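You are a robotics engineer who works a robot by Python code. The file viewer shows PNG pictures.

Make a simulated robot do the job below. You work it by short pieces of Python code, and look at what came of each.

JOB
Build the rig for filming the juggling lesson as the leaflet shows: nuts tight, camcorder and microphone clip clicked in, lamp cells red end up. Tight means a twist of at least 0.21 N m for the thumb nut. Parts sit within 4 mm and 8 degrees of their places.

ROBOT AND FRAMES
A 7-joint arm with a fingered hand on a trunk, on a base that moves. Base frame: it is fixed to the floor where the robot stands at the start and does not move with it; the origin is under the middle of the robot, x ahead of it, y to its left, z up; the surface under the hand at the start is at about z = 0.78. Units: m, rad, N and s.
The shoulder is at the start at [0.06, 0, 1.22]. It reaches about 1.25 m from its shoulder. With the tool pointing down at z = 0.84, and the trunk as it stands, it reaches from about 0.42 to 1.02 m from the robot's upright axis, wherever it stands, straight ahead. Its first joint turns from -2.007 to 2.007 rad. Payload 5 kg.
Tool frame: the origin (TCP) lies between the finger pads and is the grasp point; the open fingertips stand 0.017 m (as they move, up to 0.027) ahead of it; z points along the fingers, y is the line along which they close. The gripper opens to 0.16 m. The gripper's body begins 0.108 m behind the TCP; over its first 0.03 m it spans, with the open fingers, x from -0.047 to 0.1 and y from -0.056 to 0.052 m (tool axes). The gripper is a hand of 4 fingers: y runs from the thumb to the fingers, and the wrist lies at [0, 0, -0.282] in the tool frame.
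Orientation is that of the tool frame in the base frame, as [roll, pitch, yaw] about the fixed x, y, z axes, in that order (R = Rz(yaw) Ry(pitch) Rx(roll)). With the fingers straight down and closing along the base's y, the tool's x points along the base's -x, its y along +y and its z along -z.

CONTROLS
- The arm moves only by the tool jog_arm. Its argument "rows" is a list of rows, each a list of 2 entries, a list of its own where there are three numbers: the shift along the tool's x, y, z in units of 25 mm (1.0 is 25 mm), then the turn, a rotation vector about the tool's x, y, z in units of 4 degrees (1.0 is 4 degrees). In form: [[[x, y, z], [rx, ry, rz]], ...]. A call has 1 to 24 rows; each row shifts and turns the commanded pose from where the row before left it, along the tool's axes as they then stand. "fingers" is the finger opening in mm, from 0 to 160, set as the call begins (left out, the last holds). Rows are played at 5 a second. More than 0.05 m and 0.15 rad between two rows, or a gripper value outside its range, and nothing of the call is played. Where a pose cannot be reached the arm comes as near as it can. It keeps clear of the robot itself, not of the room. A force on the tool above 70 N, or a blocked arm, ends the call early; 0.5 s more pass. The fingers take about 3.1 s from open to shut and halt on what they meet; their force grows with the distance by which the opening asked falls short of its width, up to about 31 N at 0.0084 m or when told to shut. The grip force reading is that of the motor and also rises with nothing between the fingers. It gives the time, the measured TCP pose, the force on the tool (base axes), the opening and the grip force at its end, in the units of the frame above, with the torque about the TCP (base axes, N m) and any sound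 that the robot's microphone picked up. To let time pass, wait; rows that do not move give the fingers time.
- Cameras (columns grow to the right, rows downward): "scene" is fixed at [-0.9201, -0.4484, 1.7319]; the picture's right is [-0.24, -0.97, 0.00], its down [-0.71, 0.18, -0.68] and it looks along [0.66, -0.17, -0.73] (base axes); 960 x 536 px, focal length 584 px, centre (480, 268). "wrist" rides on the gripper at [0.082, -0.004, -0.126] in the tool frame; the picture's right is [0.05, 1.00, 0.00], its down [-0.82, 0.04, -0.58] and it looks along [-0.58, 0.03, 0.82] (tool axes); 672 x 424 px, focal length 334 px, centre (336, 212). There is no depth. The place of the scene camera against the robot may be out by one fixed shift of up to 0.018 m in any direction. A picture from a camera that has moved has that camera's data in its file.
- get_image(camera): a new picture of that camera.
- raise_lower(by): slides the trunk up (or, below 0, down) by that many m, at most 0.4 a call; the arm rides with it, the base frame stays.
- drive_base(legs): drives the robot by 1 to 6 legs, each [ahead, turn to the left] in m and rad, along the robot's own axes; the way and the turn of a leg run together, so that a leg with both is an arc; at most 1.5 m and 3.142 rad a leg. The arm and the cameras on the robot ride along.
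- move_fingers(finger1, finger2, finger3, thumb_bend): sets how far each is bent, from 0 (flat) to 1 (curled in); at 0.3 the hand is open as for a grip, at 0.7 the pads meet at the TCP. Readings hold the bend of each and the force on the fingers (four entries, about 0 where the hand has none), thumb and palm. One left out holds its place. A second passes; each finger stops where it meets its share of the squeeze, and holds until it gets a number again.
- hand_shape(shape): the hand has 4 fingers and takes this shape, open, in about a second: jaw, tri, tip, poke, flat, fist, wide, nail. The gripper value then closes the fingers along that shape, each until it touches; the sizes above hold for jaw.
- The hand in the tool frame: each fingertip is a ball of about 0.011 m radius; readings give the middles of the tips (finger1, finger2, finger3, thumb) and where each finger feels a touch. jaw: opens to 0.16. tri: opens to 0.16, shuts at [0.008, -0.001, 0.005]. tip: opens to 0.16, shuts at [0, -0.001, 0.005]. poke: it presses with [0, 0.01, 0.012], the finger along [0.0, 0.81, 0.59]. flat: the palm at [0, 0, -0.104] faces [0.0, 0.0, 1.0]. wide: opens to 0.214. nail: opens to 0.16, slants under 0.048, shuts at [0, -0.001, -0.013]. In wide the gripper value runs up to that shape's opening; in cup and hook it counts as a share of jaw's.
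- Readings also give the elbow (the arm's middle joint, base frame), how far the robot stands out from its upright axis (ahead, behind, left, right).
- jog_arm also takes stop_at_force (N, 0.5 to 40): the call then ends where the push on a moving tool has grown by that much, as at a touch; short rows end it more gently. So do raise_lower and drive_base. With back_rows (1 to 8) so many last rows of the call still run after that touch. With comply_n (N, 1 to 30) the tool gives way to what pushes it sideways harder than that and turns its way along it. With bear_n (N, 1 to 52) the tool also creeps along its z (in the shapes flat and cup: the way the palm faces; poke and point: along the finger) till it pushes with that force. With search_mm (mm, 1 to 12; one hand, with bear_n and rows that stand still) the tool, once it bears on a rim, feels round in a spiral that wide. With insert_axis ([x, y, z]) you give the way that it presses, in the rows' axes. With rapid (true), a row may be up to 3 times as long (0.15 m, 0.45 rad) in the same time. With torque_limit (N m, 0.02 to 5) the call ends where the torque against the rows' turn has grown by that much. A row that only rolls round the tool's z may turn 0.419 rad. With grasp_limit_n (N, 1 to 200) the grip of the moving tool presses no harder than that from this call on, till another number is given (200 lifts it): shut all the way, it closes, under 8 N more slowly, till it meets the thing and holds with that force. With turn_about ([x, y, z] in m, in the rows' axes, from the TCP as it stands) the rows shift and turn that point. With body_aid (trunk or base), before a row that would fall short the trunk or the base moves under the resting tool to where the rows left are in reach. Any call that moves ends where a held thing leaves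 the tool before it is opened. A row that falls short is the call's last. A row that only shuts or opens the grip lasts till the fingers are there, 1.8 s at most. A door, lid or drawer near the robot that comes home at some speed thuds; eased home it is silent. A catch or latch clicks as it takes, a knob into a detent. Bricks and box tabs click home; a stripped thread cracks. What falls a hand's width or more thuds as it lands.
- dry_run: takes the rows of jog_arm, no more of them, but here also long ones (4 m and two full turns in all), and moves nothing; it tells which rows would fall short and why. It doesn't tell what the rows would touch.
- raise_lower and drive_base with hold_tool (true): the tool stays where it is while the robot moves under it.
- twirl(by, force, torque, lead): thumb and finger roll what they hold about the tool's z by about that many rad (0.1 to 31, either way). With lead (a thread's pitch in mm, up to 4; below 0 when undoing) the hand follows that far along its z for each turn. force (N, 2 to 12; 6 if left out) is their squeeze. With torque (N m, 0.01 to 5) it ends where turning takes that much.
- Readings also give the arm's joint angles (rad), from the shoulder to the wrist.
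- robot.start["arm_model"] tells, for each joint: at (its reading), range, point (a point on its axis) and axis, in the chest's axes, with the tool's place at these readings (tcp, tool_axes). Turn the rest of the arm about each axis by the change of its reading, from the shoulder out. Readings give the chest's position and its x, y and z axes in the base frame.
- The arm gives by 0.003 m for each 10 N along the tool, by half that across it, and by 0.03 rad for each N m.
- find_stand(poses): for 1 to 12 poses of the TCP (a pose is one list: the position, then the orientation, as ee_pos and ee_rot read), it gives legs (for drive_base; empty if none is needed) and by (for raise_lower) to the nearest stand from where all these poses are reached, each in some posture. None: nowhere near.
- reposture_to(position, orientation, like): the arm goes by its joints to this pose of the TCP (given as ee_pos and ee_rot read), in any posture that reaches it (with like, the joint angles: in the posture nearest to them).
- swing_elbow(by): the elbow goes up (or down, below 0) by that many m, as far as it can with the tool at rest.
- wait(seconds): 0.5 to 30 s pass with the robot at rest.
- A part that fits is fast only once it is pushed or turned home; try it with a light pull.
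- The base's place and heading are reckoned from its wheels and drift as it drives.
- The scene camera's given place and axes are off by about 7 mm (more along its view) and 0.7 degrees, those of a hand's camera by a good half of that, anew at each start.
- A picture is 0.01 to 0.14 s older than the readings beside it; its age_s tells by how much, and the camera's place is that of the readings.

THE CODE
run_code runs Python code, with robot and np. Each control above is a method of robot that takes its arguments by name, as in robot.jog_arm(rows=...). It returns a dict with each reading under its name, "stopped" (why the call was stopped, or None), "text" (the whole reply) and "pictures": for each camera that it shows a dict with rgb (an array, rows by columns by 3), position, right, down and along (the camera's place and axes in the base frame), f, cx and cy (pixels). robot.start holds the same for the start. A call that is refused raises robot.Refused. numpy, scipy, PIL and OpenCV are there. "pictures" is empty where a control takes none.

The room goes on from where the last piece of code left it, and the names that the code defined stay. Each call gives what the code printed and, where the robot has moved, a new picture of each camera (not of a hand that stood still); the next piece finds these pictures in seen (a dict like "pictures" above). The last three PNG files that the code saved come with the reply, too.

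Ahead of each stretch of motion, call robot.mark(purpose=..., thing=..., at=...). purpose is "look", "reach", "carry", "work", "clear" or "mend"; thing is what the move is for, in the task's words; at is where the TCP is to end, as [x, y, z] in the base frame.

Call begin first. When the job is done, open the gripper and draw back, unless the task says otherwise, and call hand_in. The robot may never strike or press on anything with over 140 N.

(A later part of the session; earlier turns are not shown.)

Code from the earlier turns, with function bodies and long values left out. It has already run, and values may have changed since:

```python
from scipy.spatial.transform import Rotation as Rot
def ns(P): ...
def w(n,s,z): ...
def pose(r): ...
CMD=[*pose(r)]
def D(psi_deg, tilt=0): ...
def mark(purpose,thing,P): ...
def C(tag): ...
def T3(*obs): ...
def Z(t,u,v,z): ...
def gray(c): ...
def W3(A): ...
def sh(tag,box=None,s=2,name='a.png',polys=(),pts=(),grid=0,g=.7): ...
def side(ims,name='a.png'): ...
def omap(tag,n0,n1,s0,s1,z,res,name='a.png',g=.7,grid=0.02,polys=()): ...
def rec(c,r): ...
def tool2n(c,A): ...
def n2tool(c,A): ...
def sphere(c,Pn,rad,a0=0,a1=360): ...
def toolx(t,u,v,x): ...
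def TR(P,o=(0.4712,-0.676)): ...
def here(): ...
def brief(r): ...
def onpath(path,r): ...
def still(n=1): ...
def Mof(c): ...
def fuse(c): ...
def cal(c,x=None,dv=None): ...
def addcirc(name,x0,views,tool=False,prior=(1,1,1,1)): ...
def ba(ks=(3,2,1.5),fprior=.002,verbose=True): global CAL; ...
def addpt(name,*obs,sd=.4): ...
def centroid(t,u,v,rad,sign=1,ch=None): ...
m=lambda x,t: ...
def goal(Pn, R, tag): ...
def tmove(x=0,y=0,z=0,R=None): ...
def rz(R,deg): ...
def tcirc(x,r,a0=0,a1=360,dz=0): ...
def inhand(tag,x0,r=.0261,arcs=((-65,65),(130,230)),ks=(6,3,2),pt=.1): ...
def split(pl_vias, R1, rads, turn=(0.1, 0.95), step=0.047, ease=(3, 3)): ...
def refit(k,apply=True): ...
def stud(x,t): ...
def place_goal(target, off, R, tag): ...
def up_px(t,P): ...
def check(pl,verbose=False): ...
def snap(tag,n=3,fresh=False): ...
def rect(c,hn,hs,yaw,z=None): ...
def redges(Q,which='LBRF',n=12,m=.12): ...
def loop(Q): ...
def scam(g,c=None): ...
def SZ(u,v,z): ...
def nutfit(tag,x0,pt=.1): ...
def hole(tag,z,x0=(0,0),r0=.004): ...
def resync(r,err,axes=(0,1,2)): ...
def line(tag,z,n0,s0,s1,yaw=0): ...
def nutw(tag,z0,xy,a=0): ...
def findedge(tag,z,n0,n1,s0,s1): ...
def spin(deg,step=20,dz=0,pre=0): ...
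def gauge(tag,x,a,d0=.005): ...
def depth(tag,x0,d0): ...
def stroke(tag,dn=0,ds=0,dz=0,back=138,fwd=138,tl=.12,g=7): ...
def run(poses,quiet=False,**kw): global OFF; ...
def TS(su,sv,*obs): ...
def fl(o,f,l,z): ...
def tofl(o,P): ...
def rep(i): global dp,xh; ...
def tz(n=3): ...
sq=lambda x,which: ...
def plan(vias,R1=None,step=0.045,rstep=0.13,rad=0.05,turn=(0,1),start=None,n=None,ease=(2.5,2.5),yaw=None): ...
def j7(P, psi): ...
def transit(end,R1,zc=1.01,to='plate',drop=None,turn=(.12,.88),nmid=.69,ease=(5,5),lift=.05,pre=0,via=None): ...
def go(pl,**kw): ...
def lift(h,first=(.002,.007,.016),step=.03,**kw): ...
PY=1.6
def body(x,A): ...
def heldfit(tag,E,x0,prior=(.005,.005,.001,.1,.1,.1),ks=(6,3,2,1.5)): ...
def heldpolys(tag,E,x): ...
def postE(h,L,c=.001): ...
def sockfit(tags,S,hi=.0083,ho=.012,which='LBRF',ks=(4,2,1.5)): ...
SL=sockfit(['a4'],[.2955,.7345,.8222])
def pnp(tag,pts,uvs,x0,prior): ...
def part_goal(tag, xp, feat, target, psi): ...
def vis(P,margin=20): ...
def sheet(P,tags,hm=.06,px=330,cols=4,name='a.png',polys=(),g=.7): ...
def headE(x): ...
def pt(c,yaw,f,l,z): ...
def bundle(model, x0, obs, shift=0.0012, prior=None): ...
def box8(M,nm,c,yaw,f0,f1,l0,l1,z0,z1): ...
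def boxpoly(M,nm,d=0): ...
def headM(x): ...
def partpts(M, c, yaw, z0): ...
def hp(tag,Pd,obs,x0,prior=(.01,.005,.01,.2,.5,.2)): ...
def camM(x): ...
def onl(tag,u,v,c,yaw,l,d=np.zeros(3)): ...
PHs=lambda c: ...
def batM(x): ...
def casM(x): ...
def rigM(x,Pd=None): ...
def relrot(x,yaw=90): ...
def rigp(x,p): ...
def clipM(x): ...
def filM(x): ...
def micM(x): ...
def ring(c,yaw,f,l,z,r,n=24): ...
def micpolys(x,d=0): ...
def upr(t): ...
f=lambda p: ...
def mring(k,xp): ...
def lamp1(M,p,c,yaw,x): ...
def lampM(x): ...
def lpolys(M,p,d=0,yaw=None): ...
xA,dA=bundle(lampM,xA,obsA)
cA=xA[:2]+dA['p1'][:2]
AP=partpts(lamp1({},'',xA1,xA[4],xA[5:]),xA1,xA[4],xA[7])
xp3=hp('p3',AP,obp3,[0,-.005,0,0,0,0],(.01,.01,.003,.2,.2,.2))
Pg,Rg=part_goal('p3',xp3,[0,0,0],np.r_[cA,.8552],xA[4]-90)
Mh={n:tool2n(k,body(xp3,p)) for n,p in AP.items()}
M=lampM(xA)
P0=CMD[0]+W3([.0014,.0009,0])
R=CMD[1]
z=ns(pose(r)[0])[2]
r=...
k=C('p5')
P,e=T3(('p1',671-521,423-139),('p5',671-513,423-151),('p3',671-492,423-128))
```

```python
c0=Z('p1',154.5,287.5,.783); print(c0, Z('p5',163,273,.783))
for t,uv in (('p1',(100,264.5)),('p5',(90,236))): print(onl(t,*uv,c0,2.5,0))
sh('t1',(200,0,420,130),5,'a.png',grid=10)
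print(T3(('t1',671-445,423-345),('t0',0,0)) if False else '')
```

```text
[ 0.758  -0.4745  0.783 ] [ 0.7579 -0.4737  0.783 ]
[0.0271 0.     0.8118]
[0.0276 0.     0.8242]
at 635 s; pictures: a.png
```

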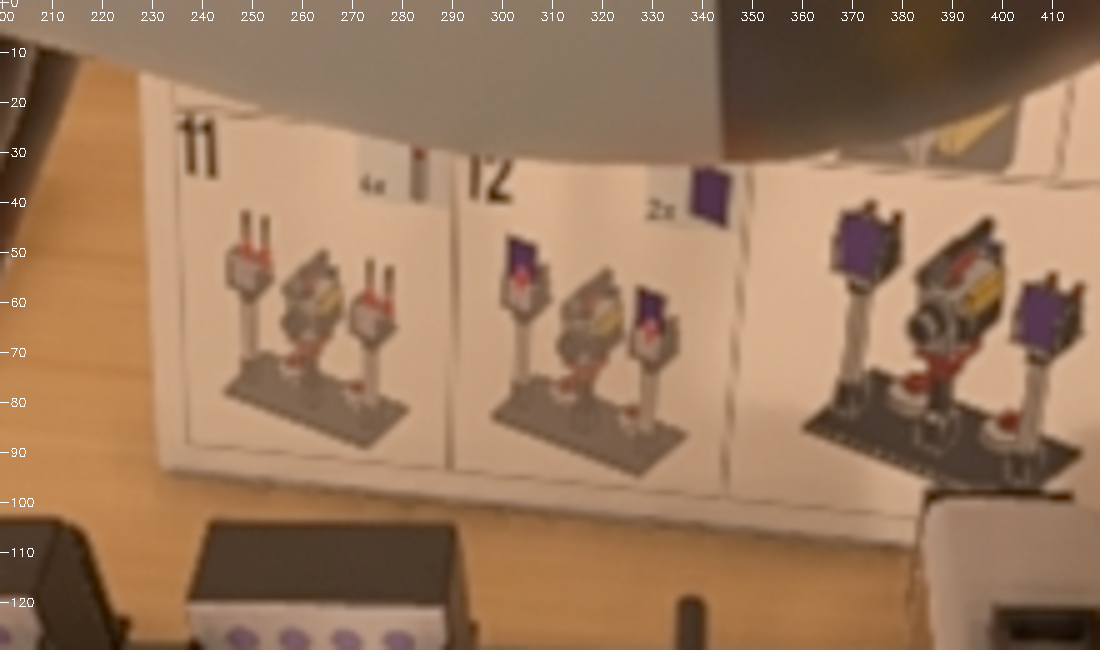

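```python
a=SZ(580,250,.783); b=SZ(744,362,.783); e=(b-a)/np.linalg.norm(b-a)
for (u,v),q in (((644,125),a),((843,229),b)):
    p1,p2=SZ(u,v,.8),SZ(u,v,1.0); t=((q-p1)@e)/((p2-p1)@e); p=p1+t*(p2-p1); print(p,np.degrees(np.arctan2(np.linalg.norm((p-q)[:2]),p[2]-q[2])))
def leafgap(P,lean=30):
    nrm=np.cross(e,[0,0,1.]); nrm*=-np.sign(nrm[0]); nrm=nrm*np.cos(np.radians(lean))+np.array([0,0,np.sin(np.radians(lean))]); return (np.array(P)-c0)@nrm
for c in (cA,xA[2:4]+dA['p1'][:2]):
    print([round(leafgap(pt(c,xA[4],.006+.1245,-.03,.852),l),4) for l in (23,30,35)])
```

```text
[ 0.9028 -0.4751  1.0428] 29.370799810287775
[ 0.9646 -0.8767  1.0068] 40.34937835737912
[np.float64(0.0257), np.float64(0.0333), np.float64(0.0384)]
[np.float64(0.0149), np.float64(0.0231), np.float64(0.0288)]
at 635 s; pictures: none, as the robot has not moved
```

```python
Rg0=D(xA[4]-90)@Rot.from_rotvec([-.03,0,0]).as_matrix()
Pg,Rg=place_goal(pt(cA,xA[4],.0075,0,.8292),[0,-.0005,.005],Rg0,'p5')
print(ns(Pg)-ns(CMD[0]))
mark('mend','lamp',Pg)
r=run([(CMD[0]*[1,1,1]+[0,0,0],CMD[1])],fingers=56)
r=run([(Pg+[0,0,d],Rg) for d in (.021,.015,.009,.004,.001,0)],stop_at_force=2.5)
snap('p6'); k=C('p6')
sh('p6',(220,100,440,330),4,'a.png',polys=lpolys(M,'1',dA['p1']),grid=10,g=.5)
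print(n2tool(k,np.r_[cA,xA[7]]))
```

```text
[ 0.0032  0.0007 -0.023 ]
t635.8 nsz [ 0.6321 -0.4897  0.8571] psi -79.3 err [ 0.8 -0.9 -5.9] rot [2. 0. 3.] F [-0.7 -0.1  0.4] T [ 0.02 -0.01  0.  ] gap 0.0549 grip 0.1 ff [0.0, 0.1, 0.1, 0.0, 0.1, 0.0]
   > mean force: [-0.04, -0.09, 0.03]
t637.6 nsz [ 0.6332 -0.4888  0.834 ] psi -79.3 err [-1.4 -0.7 -6. ] rot [ 1. -3. -0.] F [-0.2  0.7  0. ] T [0.   0.01 0.  ] gap 0.0552 grip 0.0 ff [0.0, 0.0, 0.0, 0.0, 0.0, 0.0]
[ 0.0002 -0.0058 -0.0209]
at 638 s; pictures: scene, wrist, a.png
```

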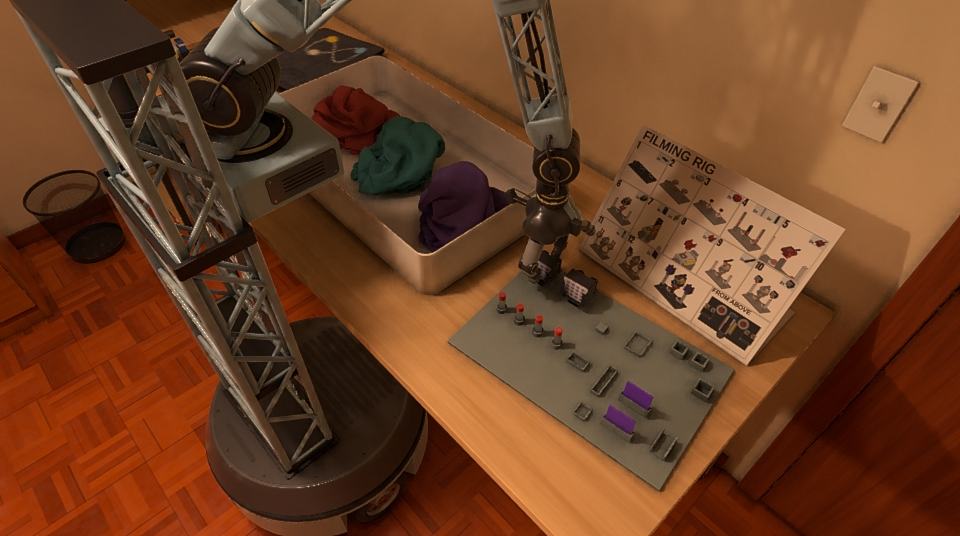

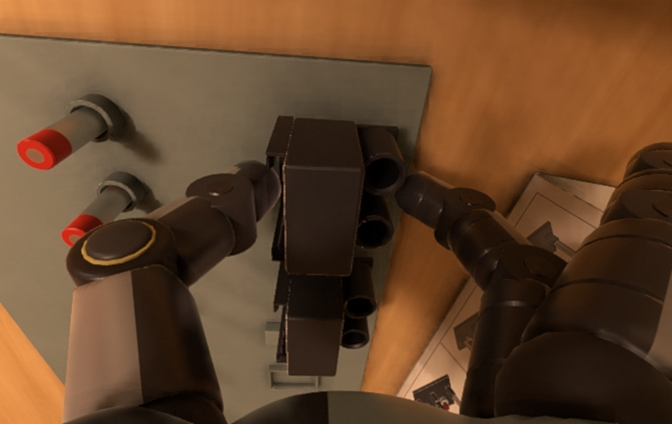

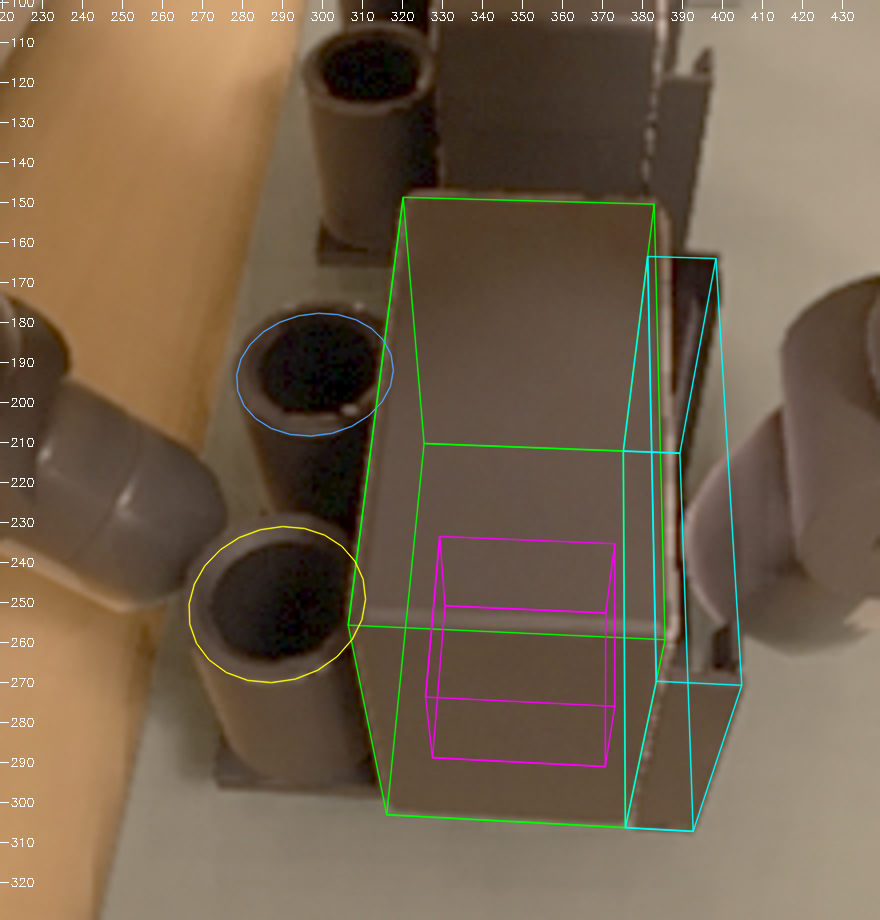

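```python
mark('carry','lamp',CMD[0]+[0,0,.06])
Pq=tmove(-.0008,0,0)
r=run([(Pq,CMD[1])]*5,fingers=0,grasp_limit_n=20); print(r['fingertips'])
if r['finger forces'][4]<12: r=run(still(2)); print(r['fingertips'])
if .034<r['finger_gap']<.05 and r['finger forces'][1]<40:
    r=lift(.06); print(r['fingertips'])
snap('p7')
sh('p7',(255,135,415,320),5.5,'a.png',grid=5,g=.5)
```

```text
t639.9 nsz [ 0.633  -0.4889  0.8338] psi -79.3 err [-1.6  0.  -6.2] rot [ 1. -3. -0.] F [-2.  -0.7 -0.6] T [-0.04  0.05  0.  ] gap 0.0378 grip 20.1 ff [0.1, 20.0, 0.0, 0.0, 18.5, 0.1]
   > mean force: [-0.47, 0.94, 0.04]
   > touch: [-, [-0.0005, 0.0241, 0.0043], -, [-0.0005, -0.0215, 0.0042]]
[[0.0302, 0.1003, 0.0025], [0.0006, 0.0271, 0.0052], [-0.0297, 0.0966, 0.004], [0.0004, -0.0304, 0.0037]]
t641.4 nsz [ 0.6342 -0.4893  0.8919] psi -79.2 err [-0.5 -0.4 -8.1] rot [-3. -6. -2.] F [-1.1 -0.1 -1.7] T [ 0.01  0.   -0.02] gap 0.0378 grip 19.7 ff [0.0, 21.7, 0.1, 0.1, 18.2, 0.0]
   > touch: [-, [0.0003, 0.0241, 0.0049], -, [0.0001, -0.0222, 0.0043]]
[[0.0299, 0.0955, 0.0038], [0.0006, 0.0271, 0.0052], [-0.0306, 0.095, 0.0038], [0.0004, -0.0304, 0.0037]]
at 641 s; pictures: scene, wrist, a.png
```

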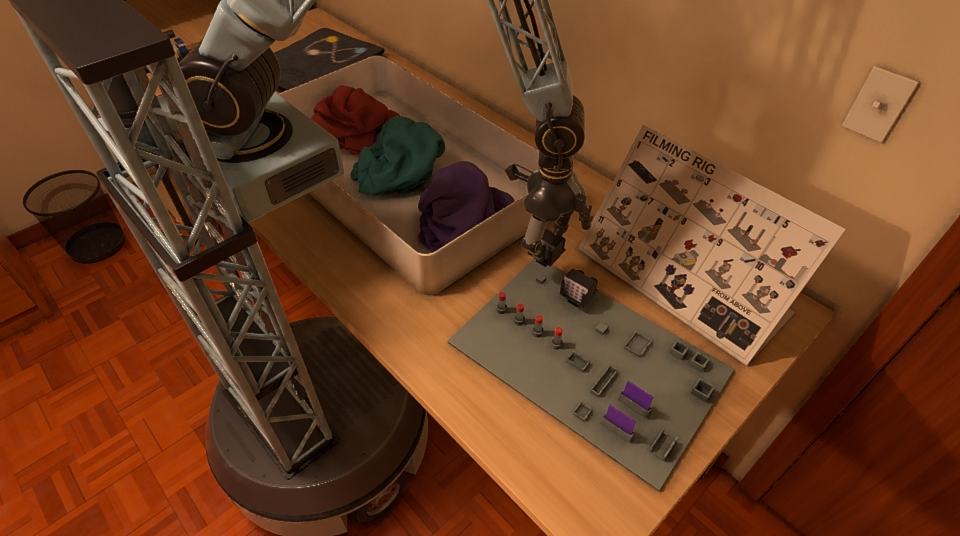

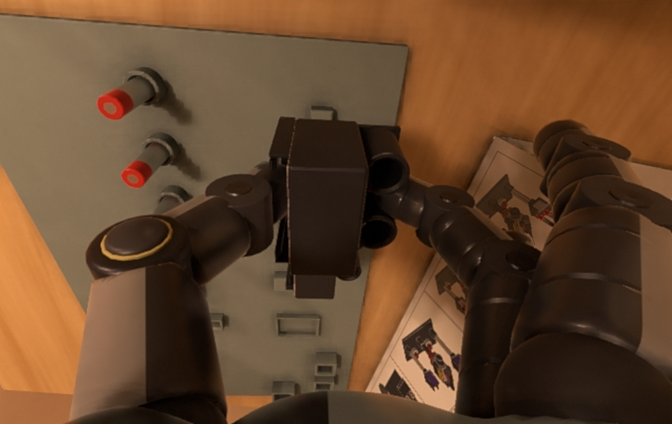

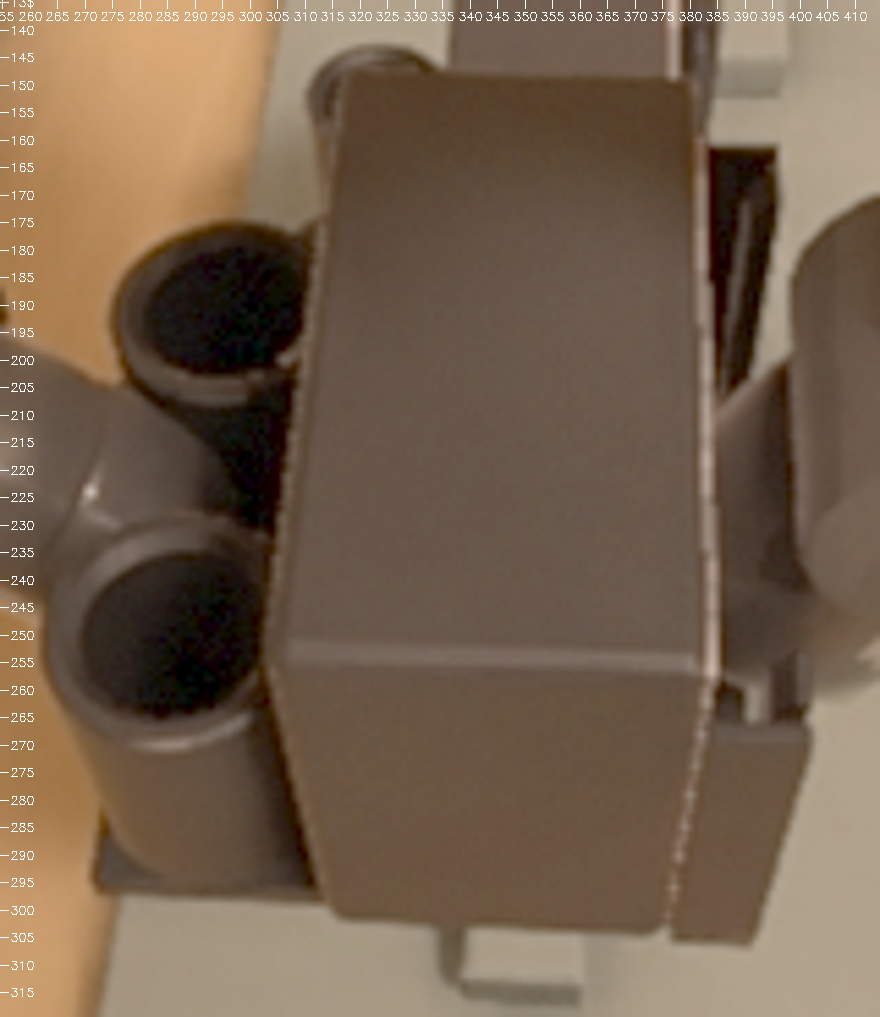

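```python
obp7=[('yBR1',316.7,147),('yFR1',380.5,149),('yBL1',302.5,254.3),('yFL1',383,257.3),('yBL0',314.5,301.7),('yFL0',375.5,305),('rFL0',391.3,306.7),('rFL1',402.5,269),('rFR1',396,161.3),('uL',285.5,248.5),('uR',295,191)]
xp7=hp('p7',AP,obp7,[0,-.005,-.021,0,0,0],(.01,.01,.003,.2,.2,.2))
a,b=Z('p7',338.5,316.5,.7868),Z('p7',360,317.3,.7868); print(np.linalg.norm(a-b),tofl(cA,(a+b)/2))
af=[0,-.0006,xA[7]-.7868]
TA=np.array([.2962,.7347,.940])
Pg,Rg=part_goal('p7',xp7,af,TA+[0,-.024,.027],PY-90)
print(ns(Pg))
mark('carry','lamp',Pg)
r=go(transit(Pg,Rg,zc=1.095,to='plate',drop=.04,lift=.01,nmid=.69,via=w(.40,.66,1.095)))
snap('p8'); k=C('p8'); Mh={n:tool2n(k,body(xp7,p)) for n,p in AP.items()}
sh('p8',(250,135,420,400),4,'a.png',polys=lpolys(Mh,'')+[loop(rect(TA,.008,.008,PY))],grid=10,g=.55)
```

```text
pnp [ 0.0004 -0.0044 -0.0225  0.0408  0.0048  0.0006] [-0.3  0.1  0.3  1.  -0.2 -0.   0.3 -0.1  0.1 -0.7  1.  -0.3 -0.3  0.6  0.   0.1 -0.1 -0.3 -0.3 -0.3 -0.5 -0.3]
0.015094786784236171 [-0.0008  0.0081  0.7868]
[0.3033 0.7109 1.0208]
yaw -9, j7 -58 -> 84
t646.7 nsz [0.3043 0.7116 1.0129] psi -88.3 err [ 0.9  0.6 -7.9] rot [ 3. -0. -2.] F [-0.2 -0.4 -1. ] T [-0.01  0.02  0.02] gap 0.0359 grip 20.6 ff [0.0, 36.5, 0.1, 0.0, 16.2, 0.0]
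   > touch: [-, [-0.0005, 0.0243, 0.0058], -, [-0.0002, -0.0208, 0.0039]]
   joints [-1.234, 0.876, 0.382, 1.332, -0.387, 1.005, 1.721]
at 647 s; pictures: scene, wrist, a.png
```

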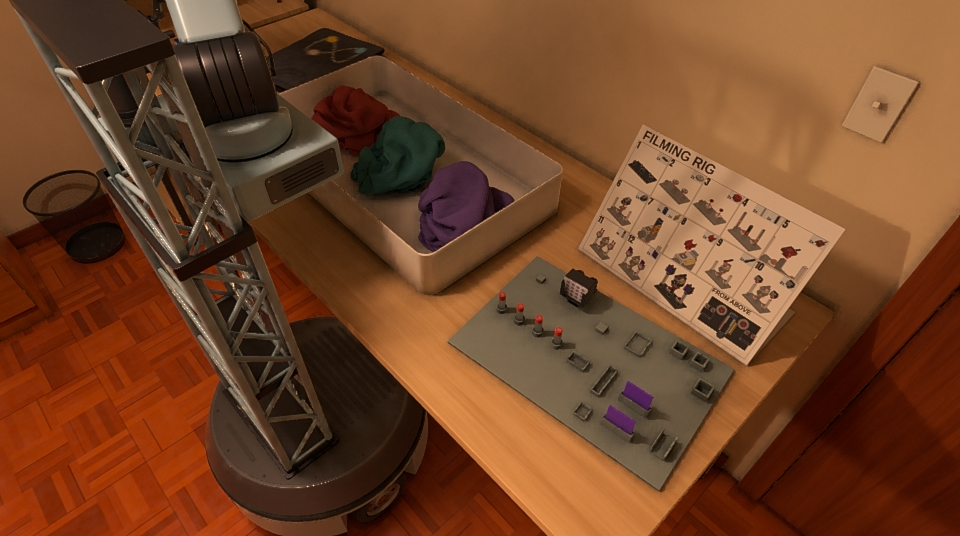

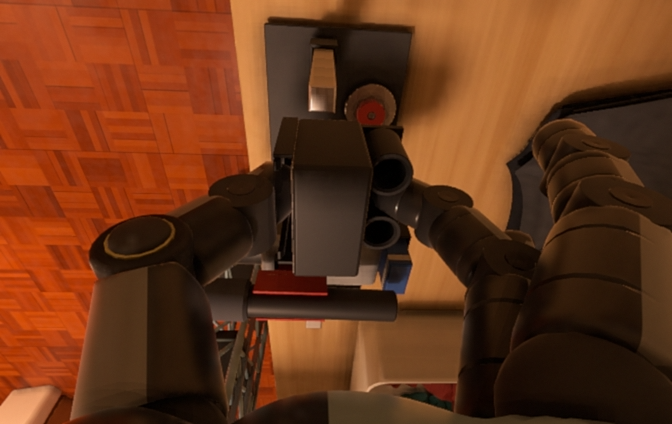

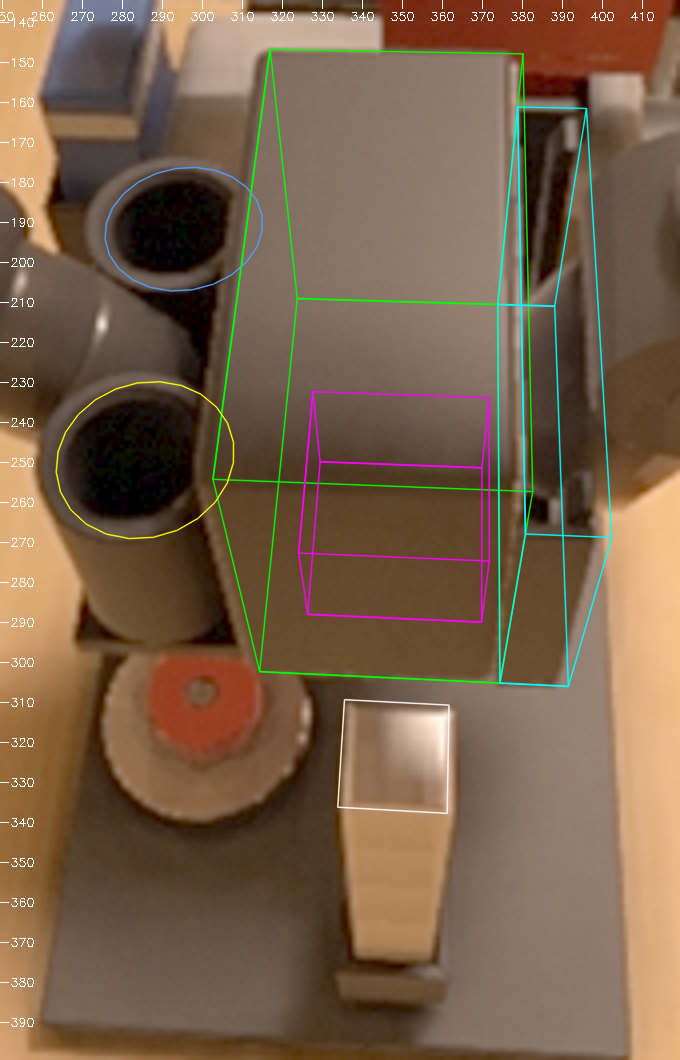

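```python
side([sh('p8',(255,135,415,320),5,None,grid=5,g=.5),sh('p8',(322,298,377,348),10,None,grid=5,g=.8)])
```

```text
at 647 s; pictures: a.png
```

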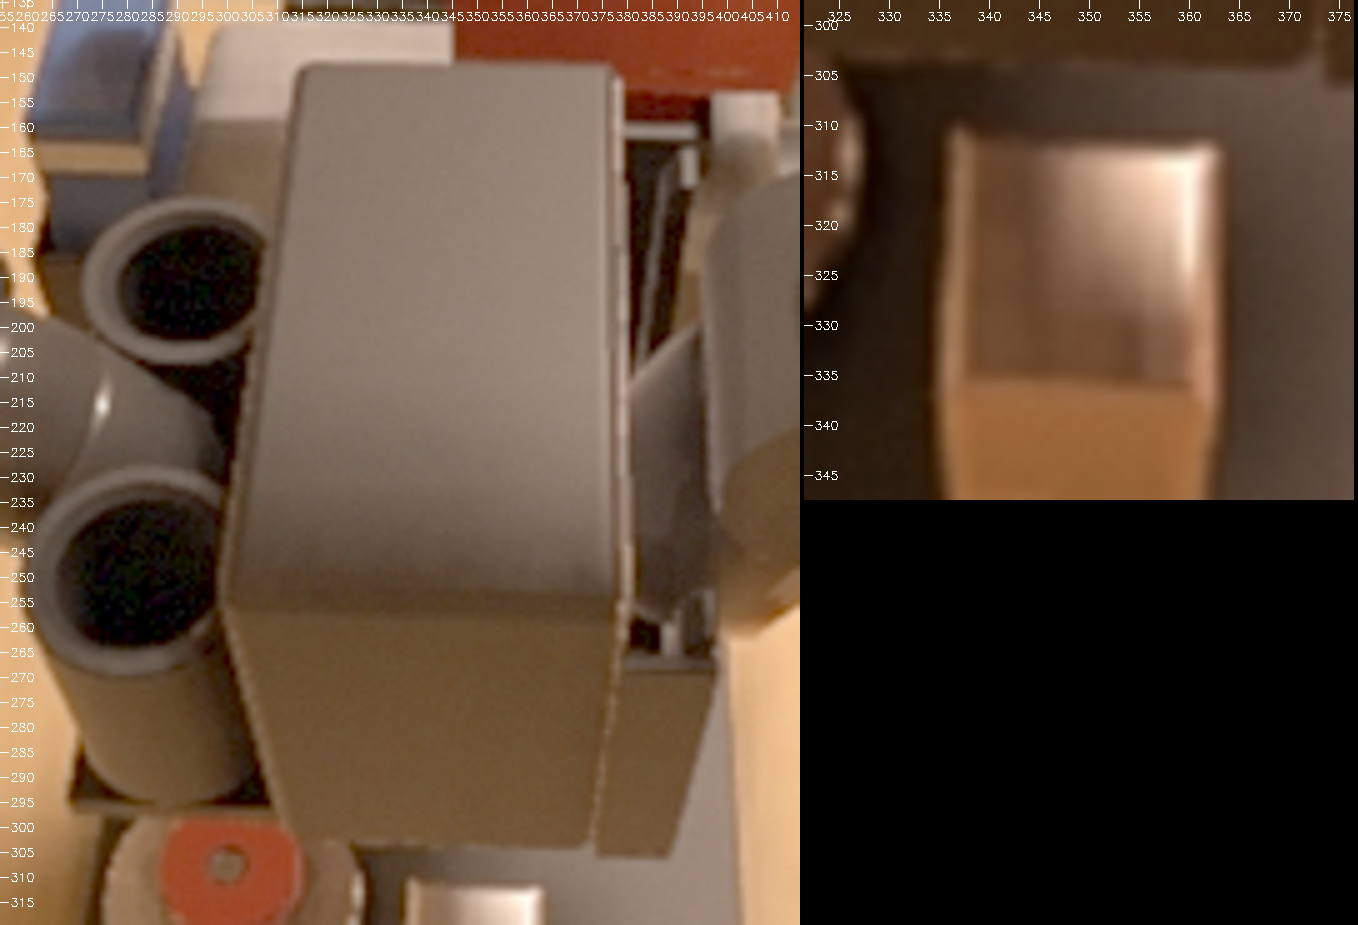

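```python
obp8=[('yBR1',313.7,146.7),('yFR1',377.3,147.7),('yBL1',298.5,254),('yFL1',379,256.5),('yBL0',311.3,301.7),('yFL0',372.7,304.7),('rFL0',388.5,306.3),('rFL1',398.3,268.3),('rFR1',394,159.5),('uL',281.8,248.3),('uR',291.5,190.5)]
xp8=hp('p8',AP,obp8,xp7,(.01,.01,.001,.2,.2,.2))
Q=[Z('p8',*uv,.939) for uv in ((336,310.3),(363.3,311.5),(363,338.5),(334.5,337))]; TA=np.r_[np.mean(Q,0)[:2],.940]; print(TA,np.linalg.norm(Q[0]-Q[1]),np.linalg.norm(Q[1]-Q[2]))
af=[0,-.0008,xA[7]-.7868]
Pg,Rg=part_goal('p8',xp8,af,TA+[0,0,.005],PY-90)
print(ns(Pg)-ns(CMD[0]),Rot.from_matrix(CMD[1].T@Rg).as_rotvec())
r=run(plan([Pg+[0,0,.008],Pg],Rg,step=.012,rad=.006),grasp_limit_n=13)
snap('p9'); k=C('p9'); Mh={n:tool2n(k,body(xp8,p)) for n,p in AP.items()}
print(tool2n(k,body(xp8,af)))
def postpoly(T,S): 
    return [loop(rect(T,.008,.008,PY))]+[[q,q-(T-np.r_[S[:2],.8222])] for q in np.array(rect(T,.008,.008,PY))]+[loop(rect(S,.012,.012,PY))]
sh('p9',(290,240,410,380),7,'a.png',polys=lpolys(Mh,'')[:3]+postpoly(TA,SL),grid=5,g=.6)
```

```text
pnp [ 0.0006 -0.0029 -0.0232  0.0443  0.0036  0.001 ] [ 0.   0.8  0.2  0.8  0.2  0.2  0.4 -0.3 -0.2 -0.4  0.9 -0.2 -0.5  0.5 -0.5 -0.   0.7 -1.1 -0.4 -0.  -0.8 -0.1]
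[0.2956 0.7348 0.94  ] 0.01677559776296653 0.015996702629115955
[-0.0038  0.0225 -0.0227] [-0.01   -0.0027  0.0001]
t647.9 nsz [0.301  0.7322 0.989 ] psi -88.4 err [ 1.5 -1.2 -9.1] rot [ 1. -1. -0.] F [-0.1  0.4 -0.3] T [ 0.01  0.   -0.03] gap 0.0364 grip 13.2 ff [0.0, 33.5, 0.0, 0.2, 12.0, 0.0]
   > touch: [-, [-0.0003, 0.0253, 0.0044], -, [-0.0003, -0.0193, 0.0042]]
[0.2962 0.7337 0.944 ]
at 648 s; pictures: scene, wrist, a.png
```

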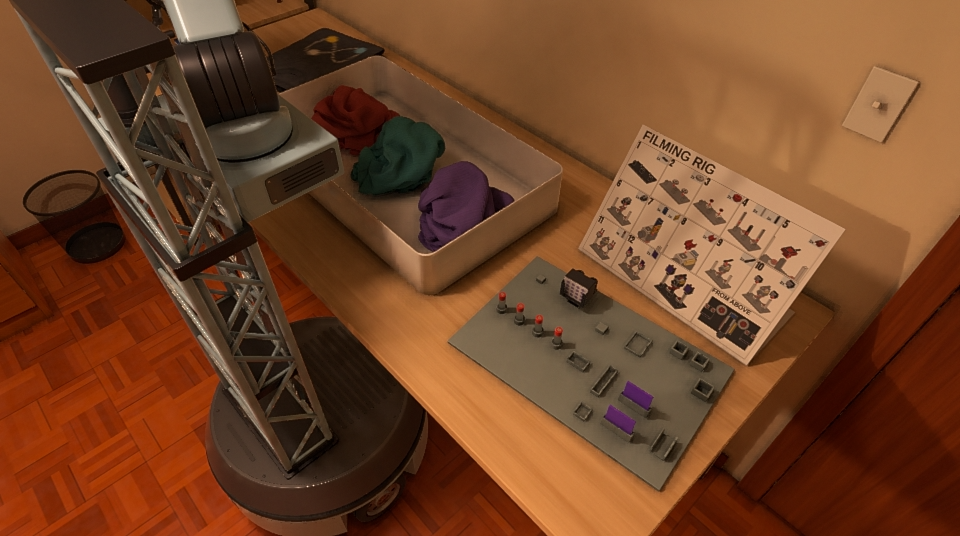

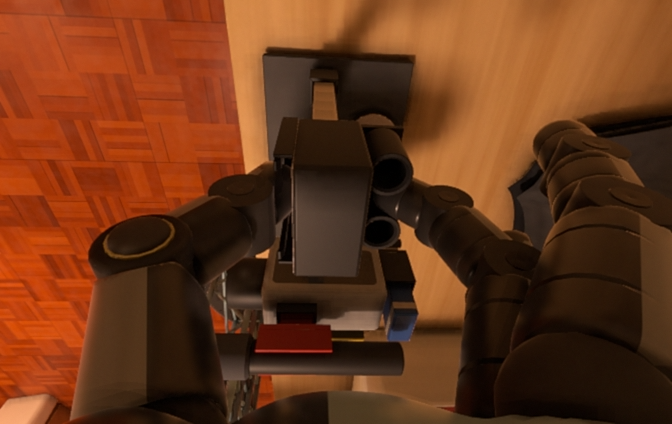

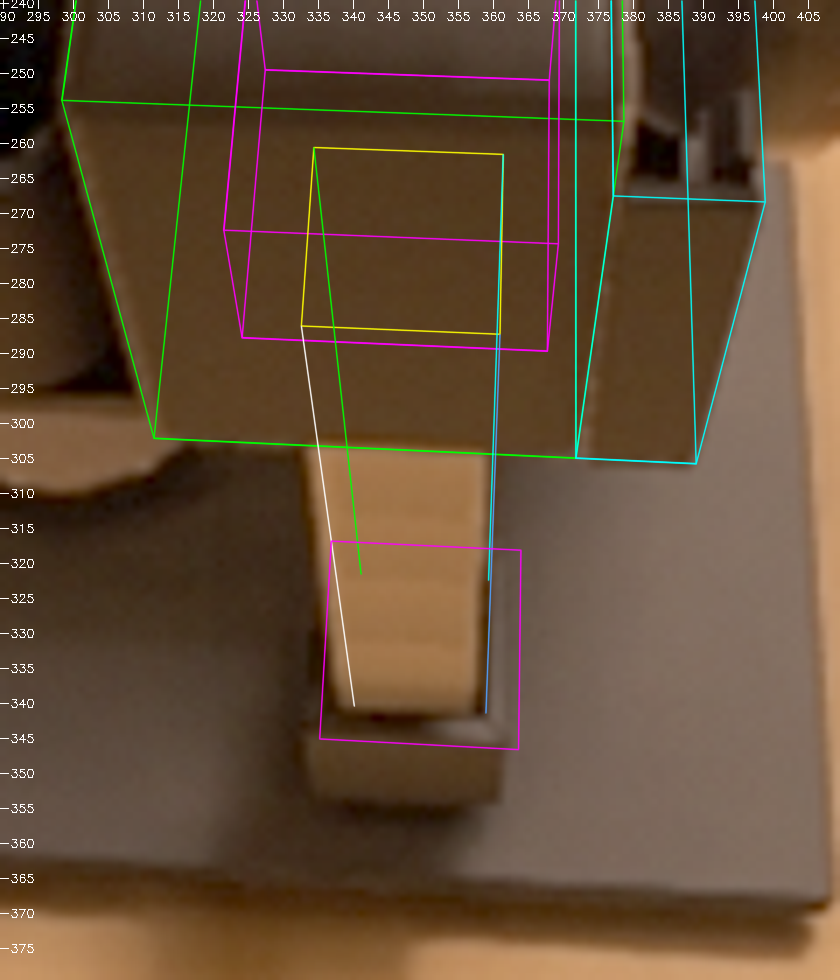

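```python
P0=CMD[0]+W3([.0002,.001,0]); R=CMD[1]
mark('carry','lamp',P0+[0,0,-.024])
r=run([(P0+[0,0,-d],R) for d in (.001,.003,.006,.010,.015,.020,.024,.027)],stop_at_force=3.5)
snap('p10'); k=C('p10'); print(tool2n(k,body(xp8,af)), r['fingertips'])
```

```text
t650.2 nsz [0.3006 0.7358 0.9653] psi -88.4 err [ 0.9  1.3 -9.1] rot [ 1.  0. -0.] F [0.4 0.3 1.4] T [-0.   -0.02  0.  ] gap 0.0376 grip 13.5 ff [0.0, 33.8, 0.0, 0.1, 11.8, 0.0]
   > touch: [-, [0.0005, 0.0248, 0.0052], -, [0.0002, -0.0202, 0.0045]]
   > stopped in row 8: the force on the tool changed by as much as was asked; the commanded pose now lies on the row's line, as far along as the tool got
[0.2959 0.736  0.9207] [[0.0299, 0.0955, 0.0038], [0.0008, 0.0266, 0.0051], [-0.0299, 0.0949, 0.0041], [0.0, -0.0297, 0.0027]]
at 650 s; pictures: scene, wrist
```

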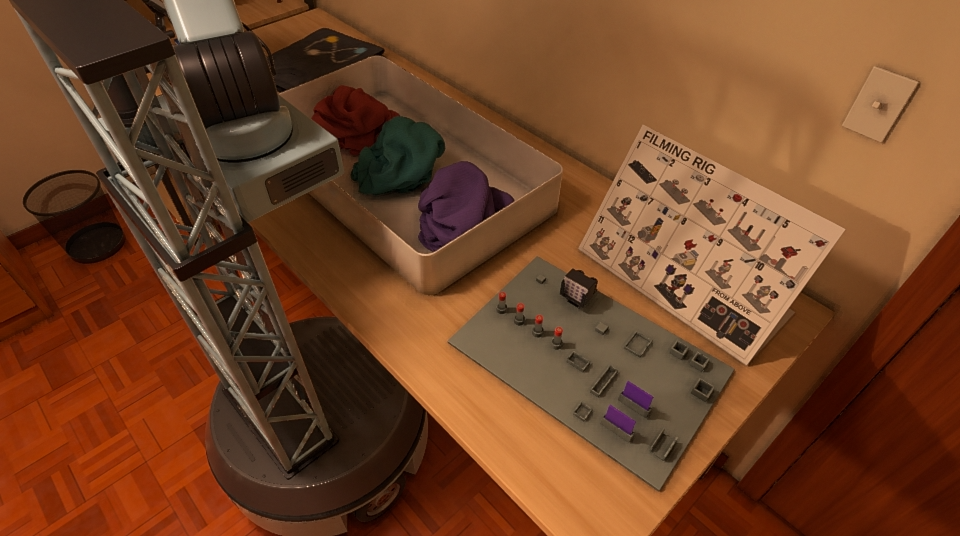

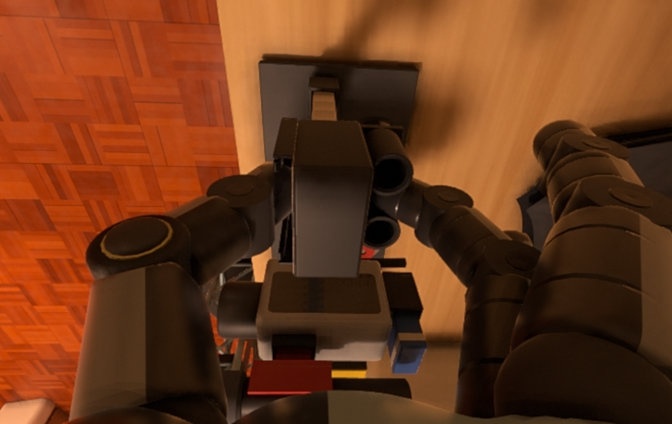

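```python
mark('clear','lamp',CMD[0]+[0,0,.06])
r=run(still(1),fingers=46); print(r['fingertips'])
if np.linalg.norm(r['contact_force'][:2])<3 and r['finger forces'][1]<6:
    r=run(still(1),fingers=60); print(r['fingertips'])
snap('p11'); k=C('p11'); Mh={n:tool2n(k,body(xp8,p)) for n,p in AP.items()}
sh('p11',(230,120,440,380),4,'a.png',polys=lpolys(Mh,'')[:2]+[loop(rect(SL,.012,.012,PY))],grid=10,g=.55)
```

```text
t651.3 nsz [0.3003 0.7356 0.9649] psi -88.4 err [ 0.5  1.1 -9.5] rot [ 1.  0. -0.] F [-0.2 -1.2  0.3] T [ 0.05 -0.02  0.01] gap 0.0465 grip 0.1 ff [0.0, 0.0, 0.0, 0.1, 0.0, 0.0]
   > mean force: [0.02, -0.16, 0.46]
[[0.0304, 0.1241, -0.0152], [-0.0001, 0.0347, 0.0067], [-0.0305, 0.1249, -0.0151], [0.0005, -0.036, 0.004]]
t652.1 nsz [0.3003 0.7357 0.965 ] psi -88.4 err [ 0.6  1.2 -9.4] rot [ 1.  0. -0.] F [ 0.7  0.7 -0.7] T [ 0.01 -0.   -0.04] gap 0.0588 grip 0.1 ff [0.1, 0.0, 0.0, 0.0, 0.1, 0.1]
   > mean force: [-0.17, -0.05, 0.24]
[[0.0304, 0.1241, -0.0152], [-0.0003, 0.0402, 0.0069], [-0.0305, 0.1249, -0.0151], [-0.0004, -0.0427, 0.0037]]
at 652 s; pictures: scene, wrist, a.png
```

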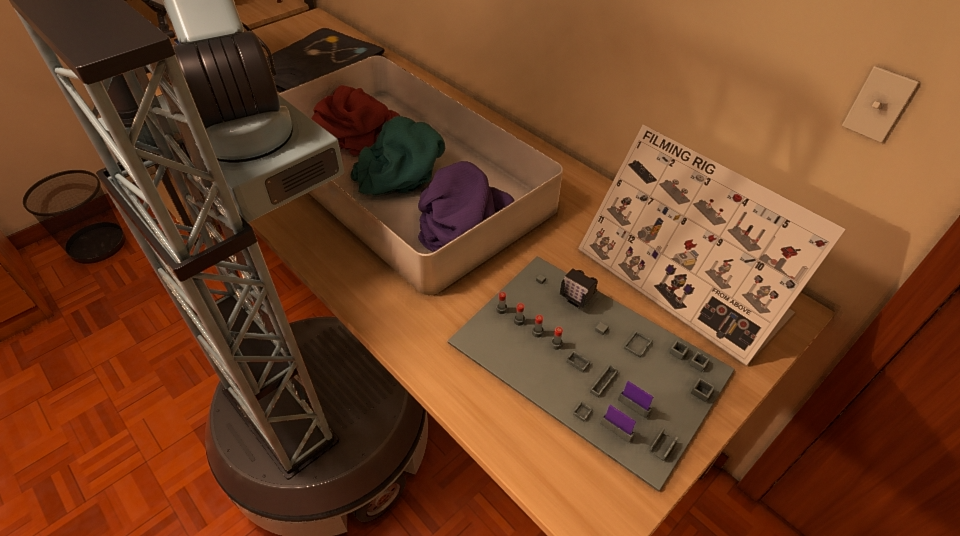

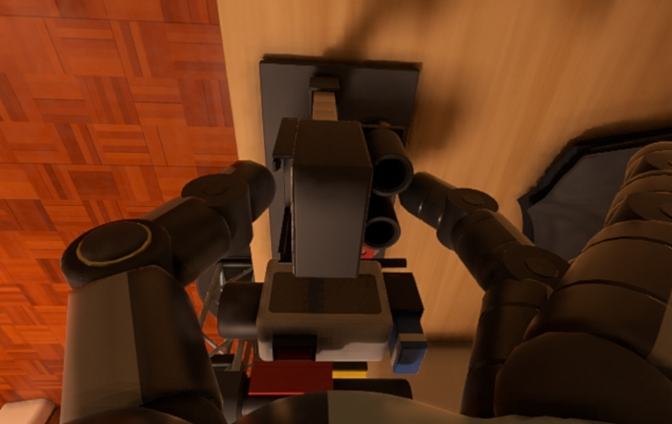

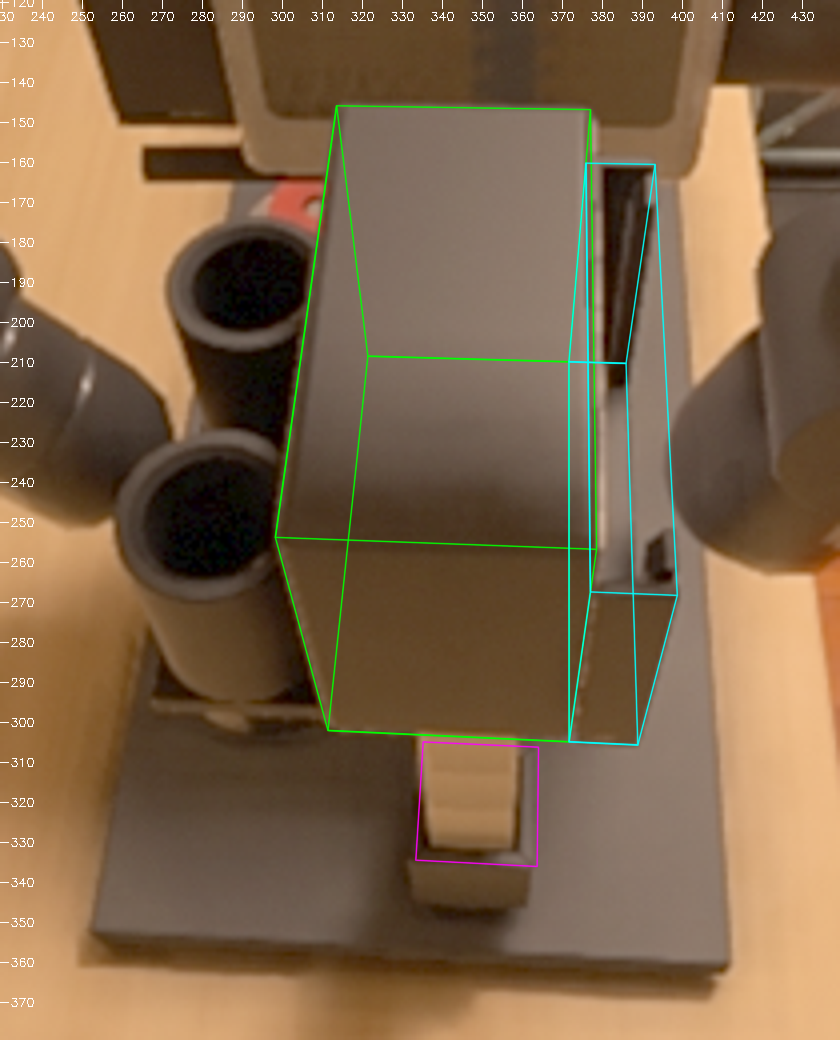

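```python
LAMP_L=tool2n(C('p11'),body(xp8,[0,0,0])); print(LAMP_L)
end=W3(pt(xA[2:4],xA[4],.008,0,.905)); R1=D(xA[4]-90)@Rot.from_rotvec([-.03,0,0]).as_matrix()
mark('reach','lamp',end)
r=go(transit(end,R1,zc=1.075,to='tray',drop=.06,lift=.07,nmid=.69),fingers=56)
snap('r1')
M=lampM(xA)
sh('r1',(np.r_[xA[2:4],.84],(100,90)),5,'a.png',polys=lpolys(M,'2',dA['p1']),grid=10,g=.5)
```

```text
[0.2964 0.7357 0.9886]
yaw 9, j7 99 -> -61
t658.3 nsz [ 0.6464 -0.5736  0.8977] psi -79.9 err [-1.9  1.7 -7.3] rot [ 3. -1.  6.] F [ 0.7 -0.5 -0.5] T [-0.01 -0.    0.02] gap 0.0563 grip 0.1 ff [0.0, 0.1, 0.0, 0.0, 0.1, 0.0]
   joints [0.937, 0.731, 0.007, 1.913, 0.042, 0.483, -1.098]
at 658 s; pictures: scene, wrist, a.png
```

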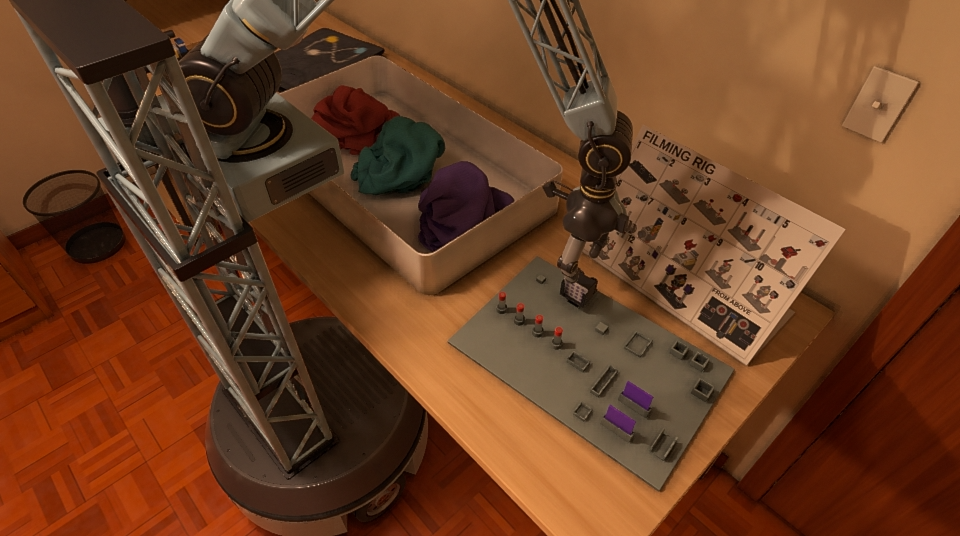

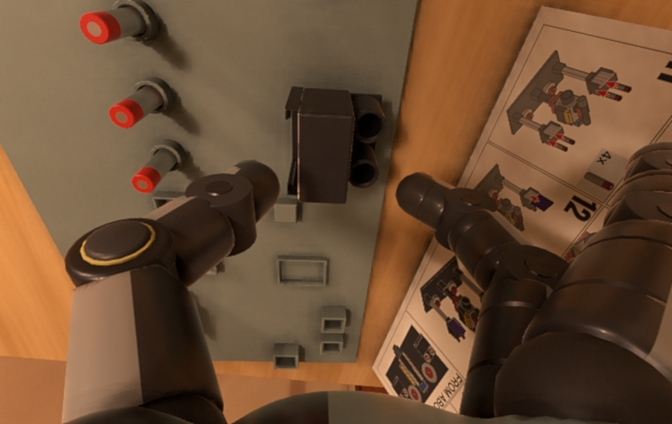

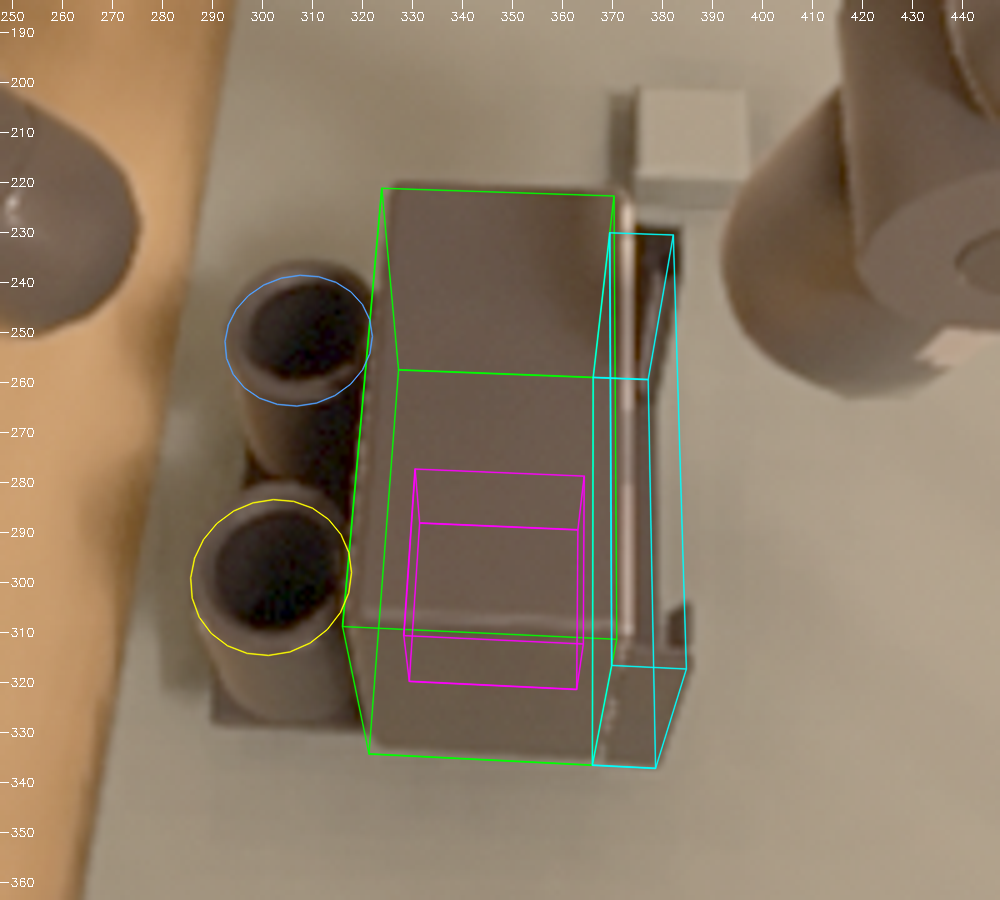

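```python
cA2=xA[2:4]+dA['p1'][:2]+[-.0006,-.0011]
Pg,Rg=place_goal(pt(cA2,xA[4],.006,0,.8295),[0,-.0005,.005],R1,'r1')
mark('reach','lamp',Pg)
r=run([(Pg+[0,0,d],Rg) for d in (.054,.040,.026)])
r=run([(Pg+[0,0,d],Rg) for d in (.018,.010,.004,.001,0)],stop_at_force=2.5)
snap('r2'); k=C('r2')
d2=np.r_[cA2-xA[2:4],0]
sh('r2',(220,120,440,330),4,'a.png',polys=lpolys(M,'2',d2),grid=10,g=.5)
print(n2tool(k,np.r_[cA2,xA[7]]))
```

```text
t660.1 nsz [ 0.6483 -0.579   0.8598] psi -79.2 err [-1.3 -0.9 -7.7] rot [ 4. -2.  2.] F [0.4 0.  0.4] T [ 0.01  0.04 -0.01] gap 0.0563 grip 0.0 ff [0.1, 0.1, 0.0, 0.0, 0.0, 0.1]
t661.6 nsz [ 0.6486 -0.58    0.8346] psi -79.2 err [-1.  -1.9 -6.9] rot [ 4. -2.  2.] F [-0.1 -0.   0.3] T [ 0.02  0.01 -0.01] gap 0.0563 grip 0.0 ff [0.1, 0.0, 0.1, 0.0, 0.1, 0.0]
[ 0.0031 -0.0061 -0.0206]
at 662 s; pictures: scene, wrist, a.png
```

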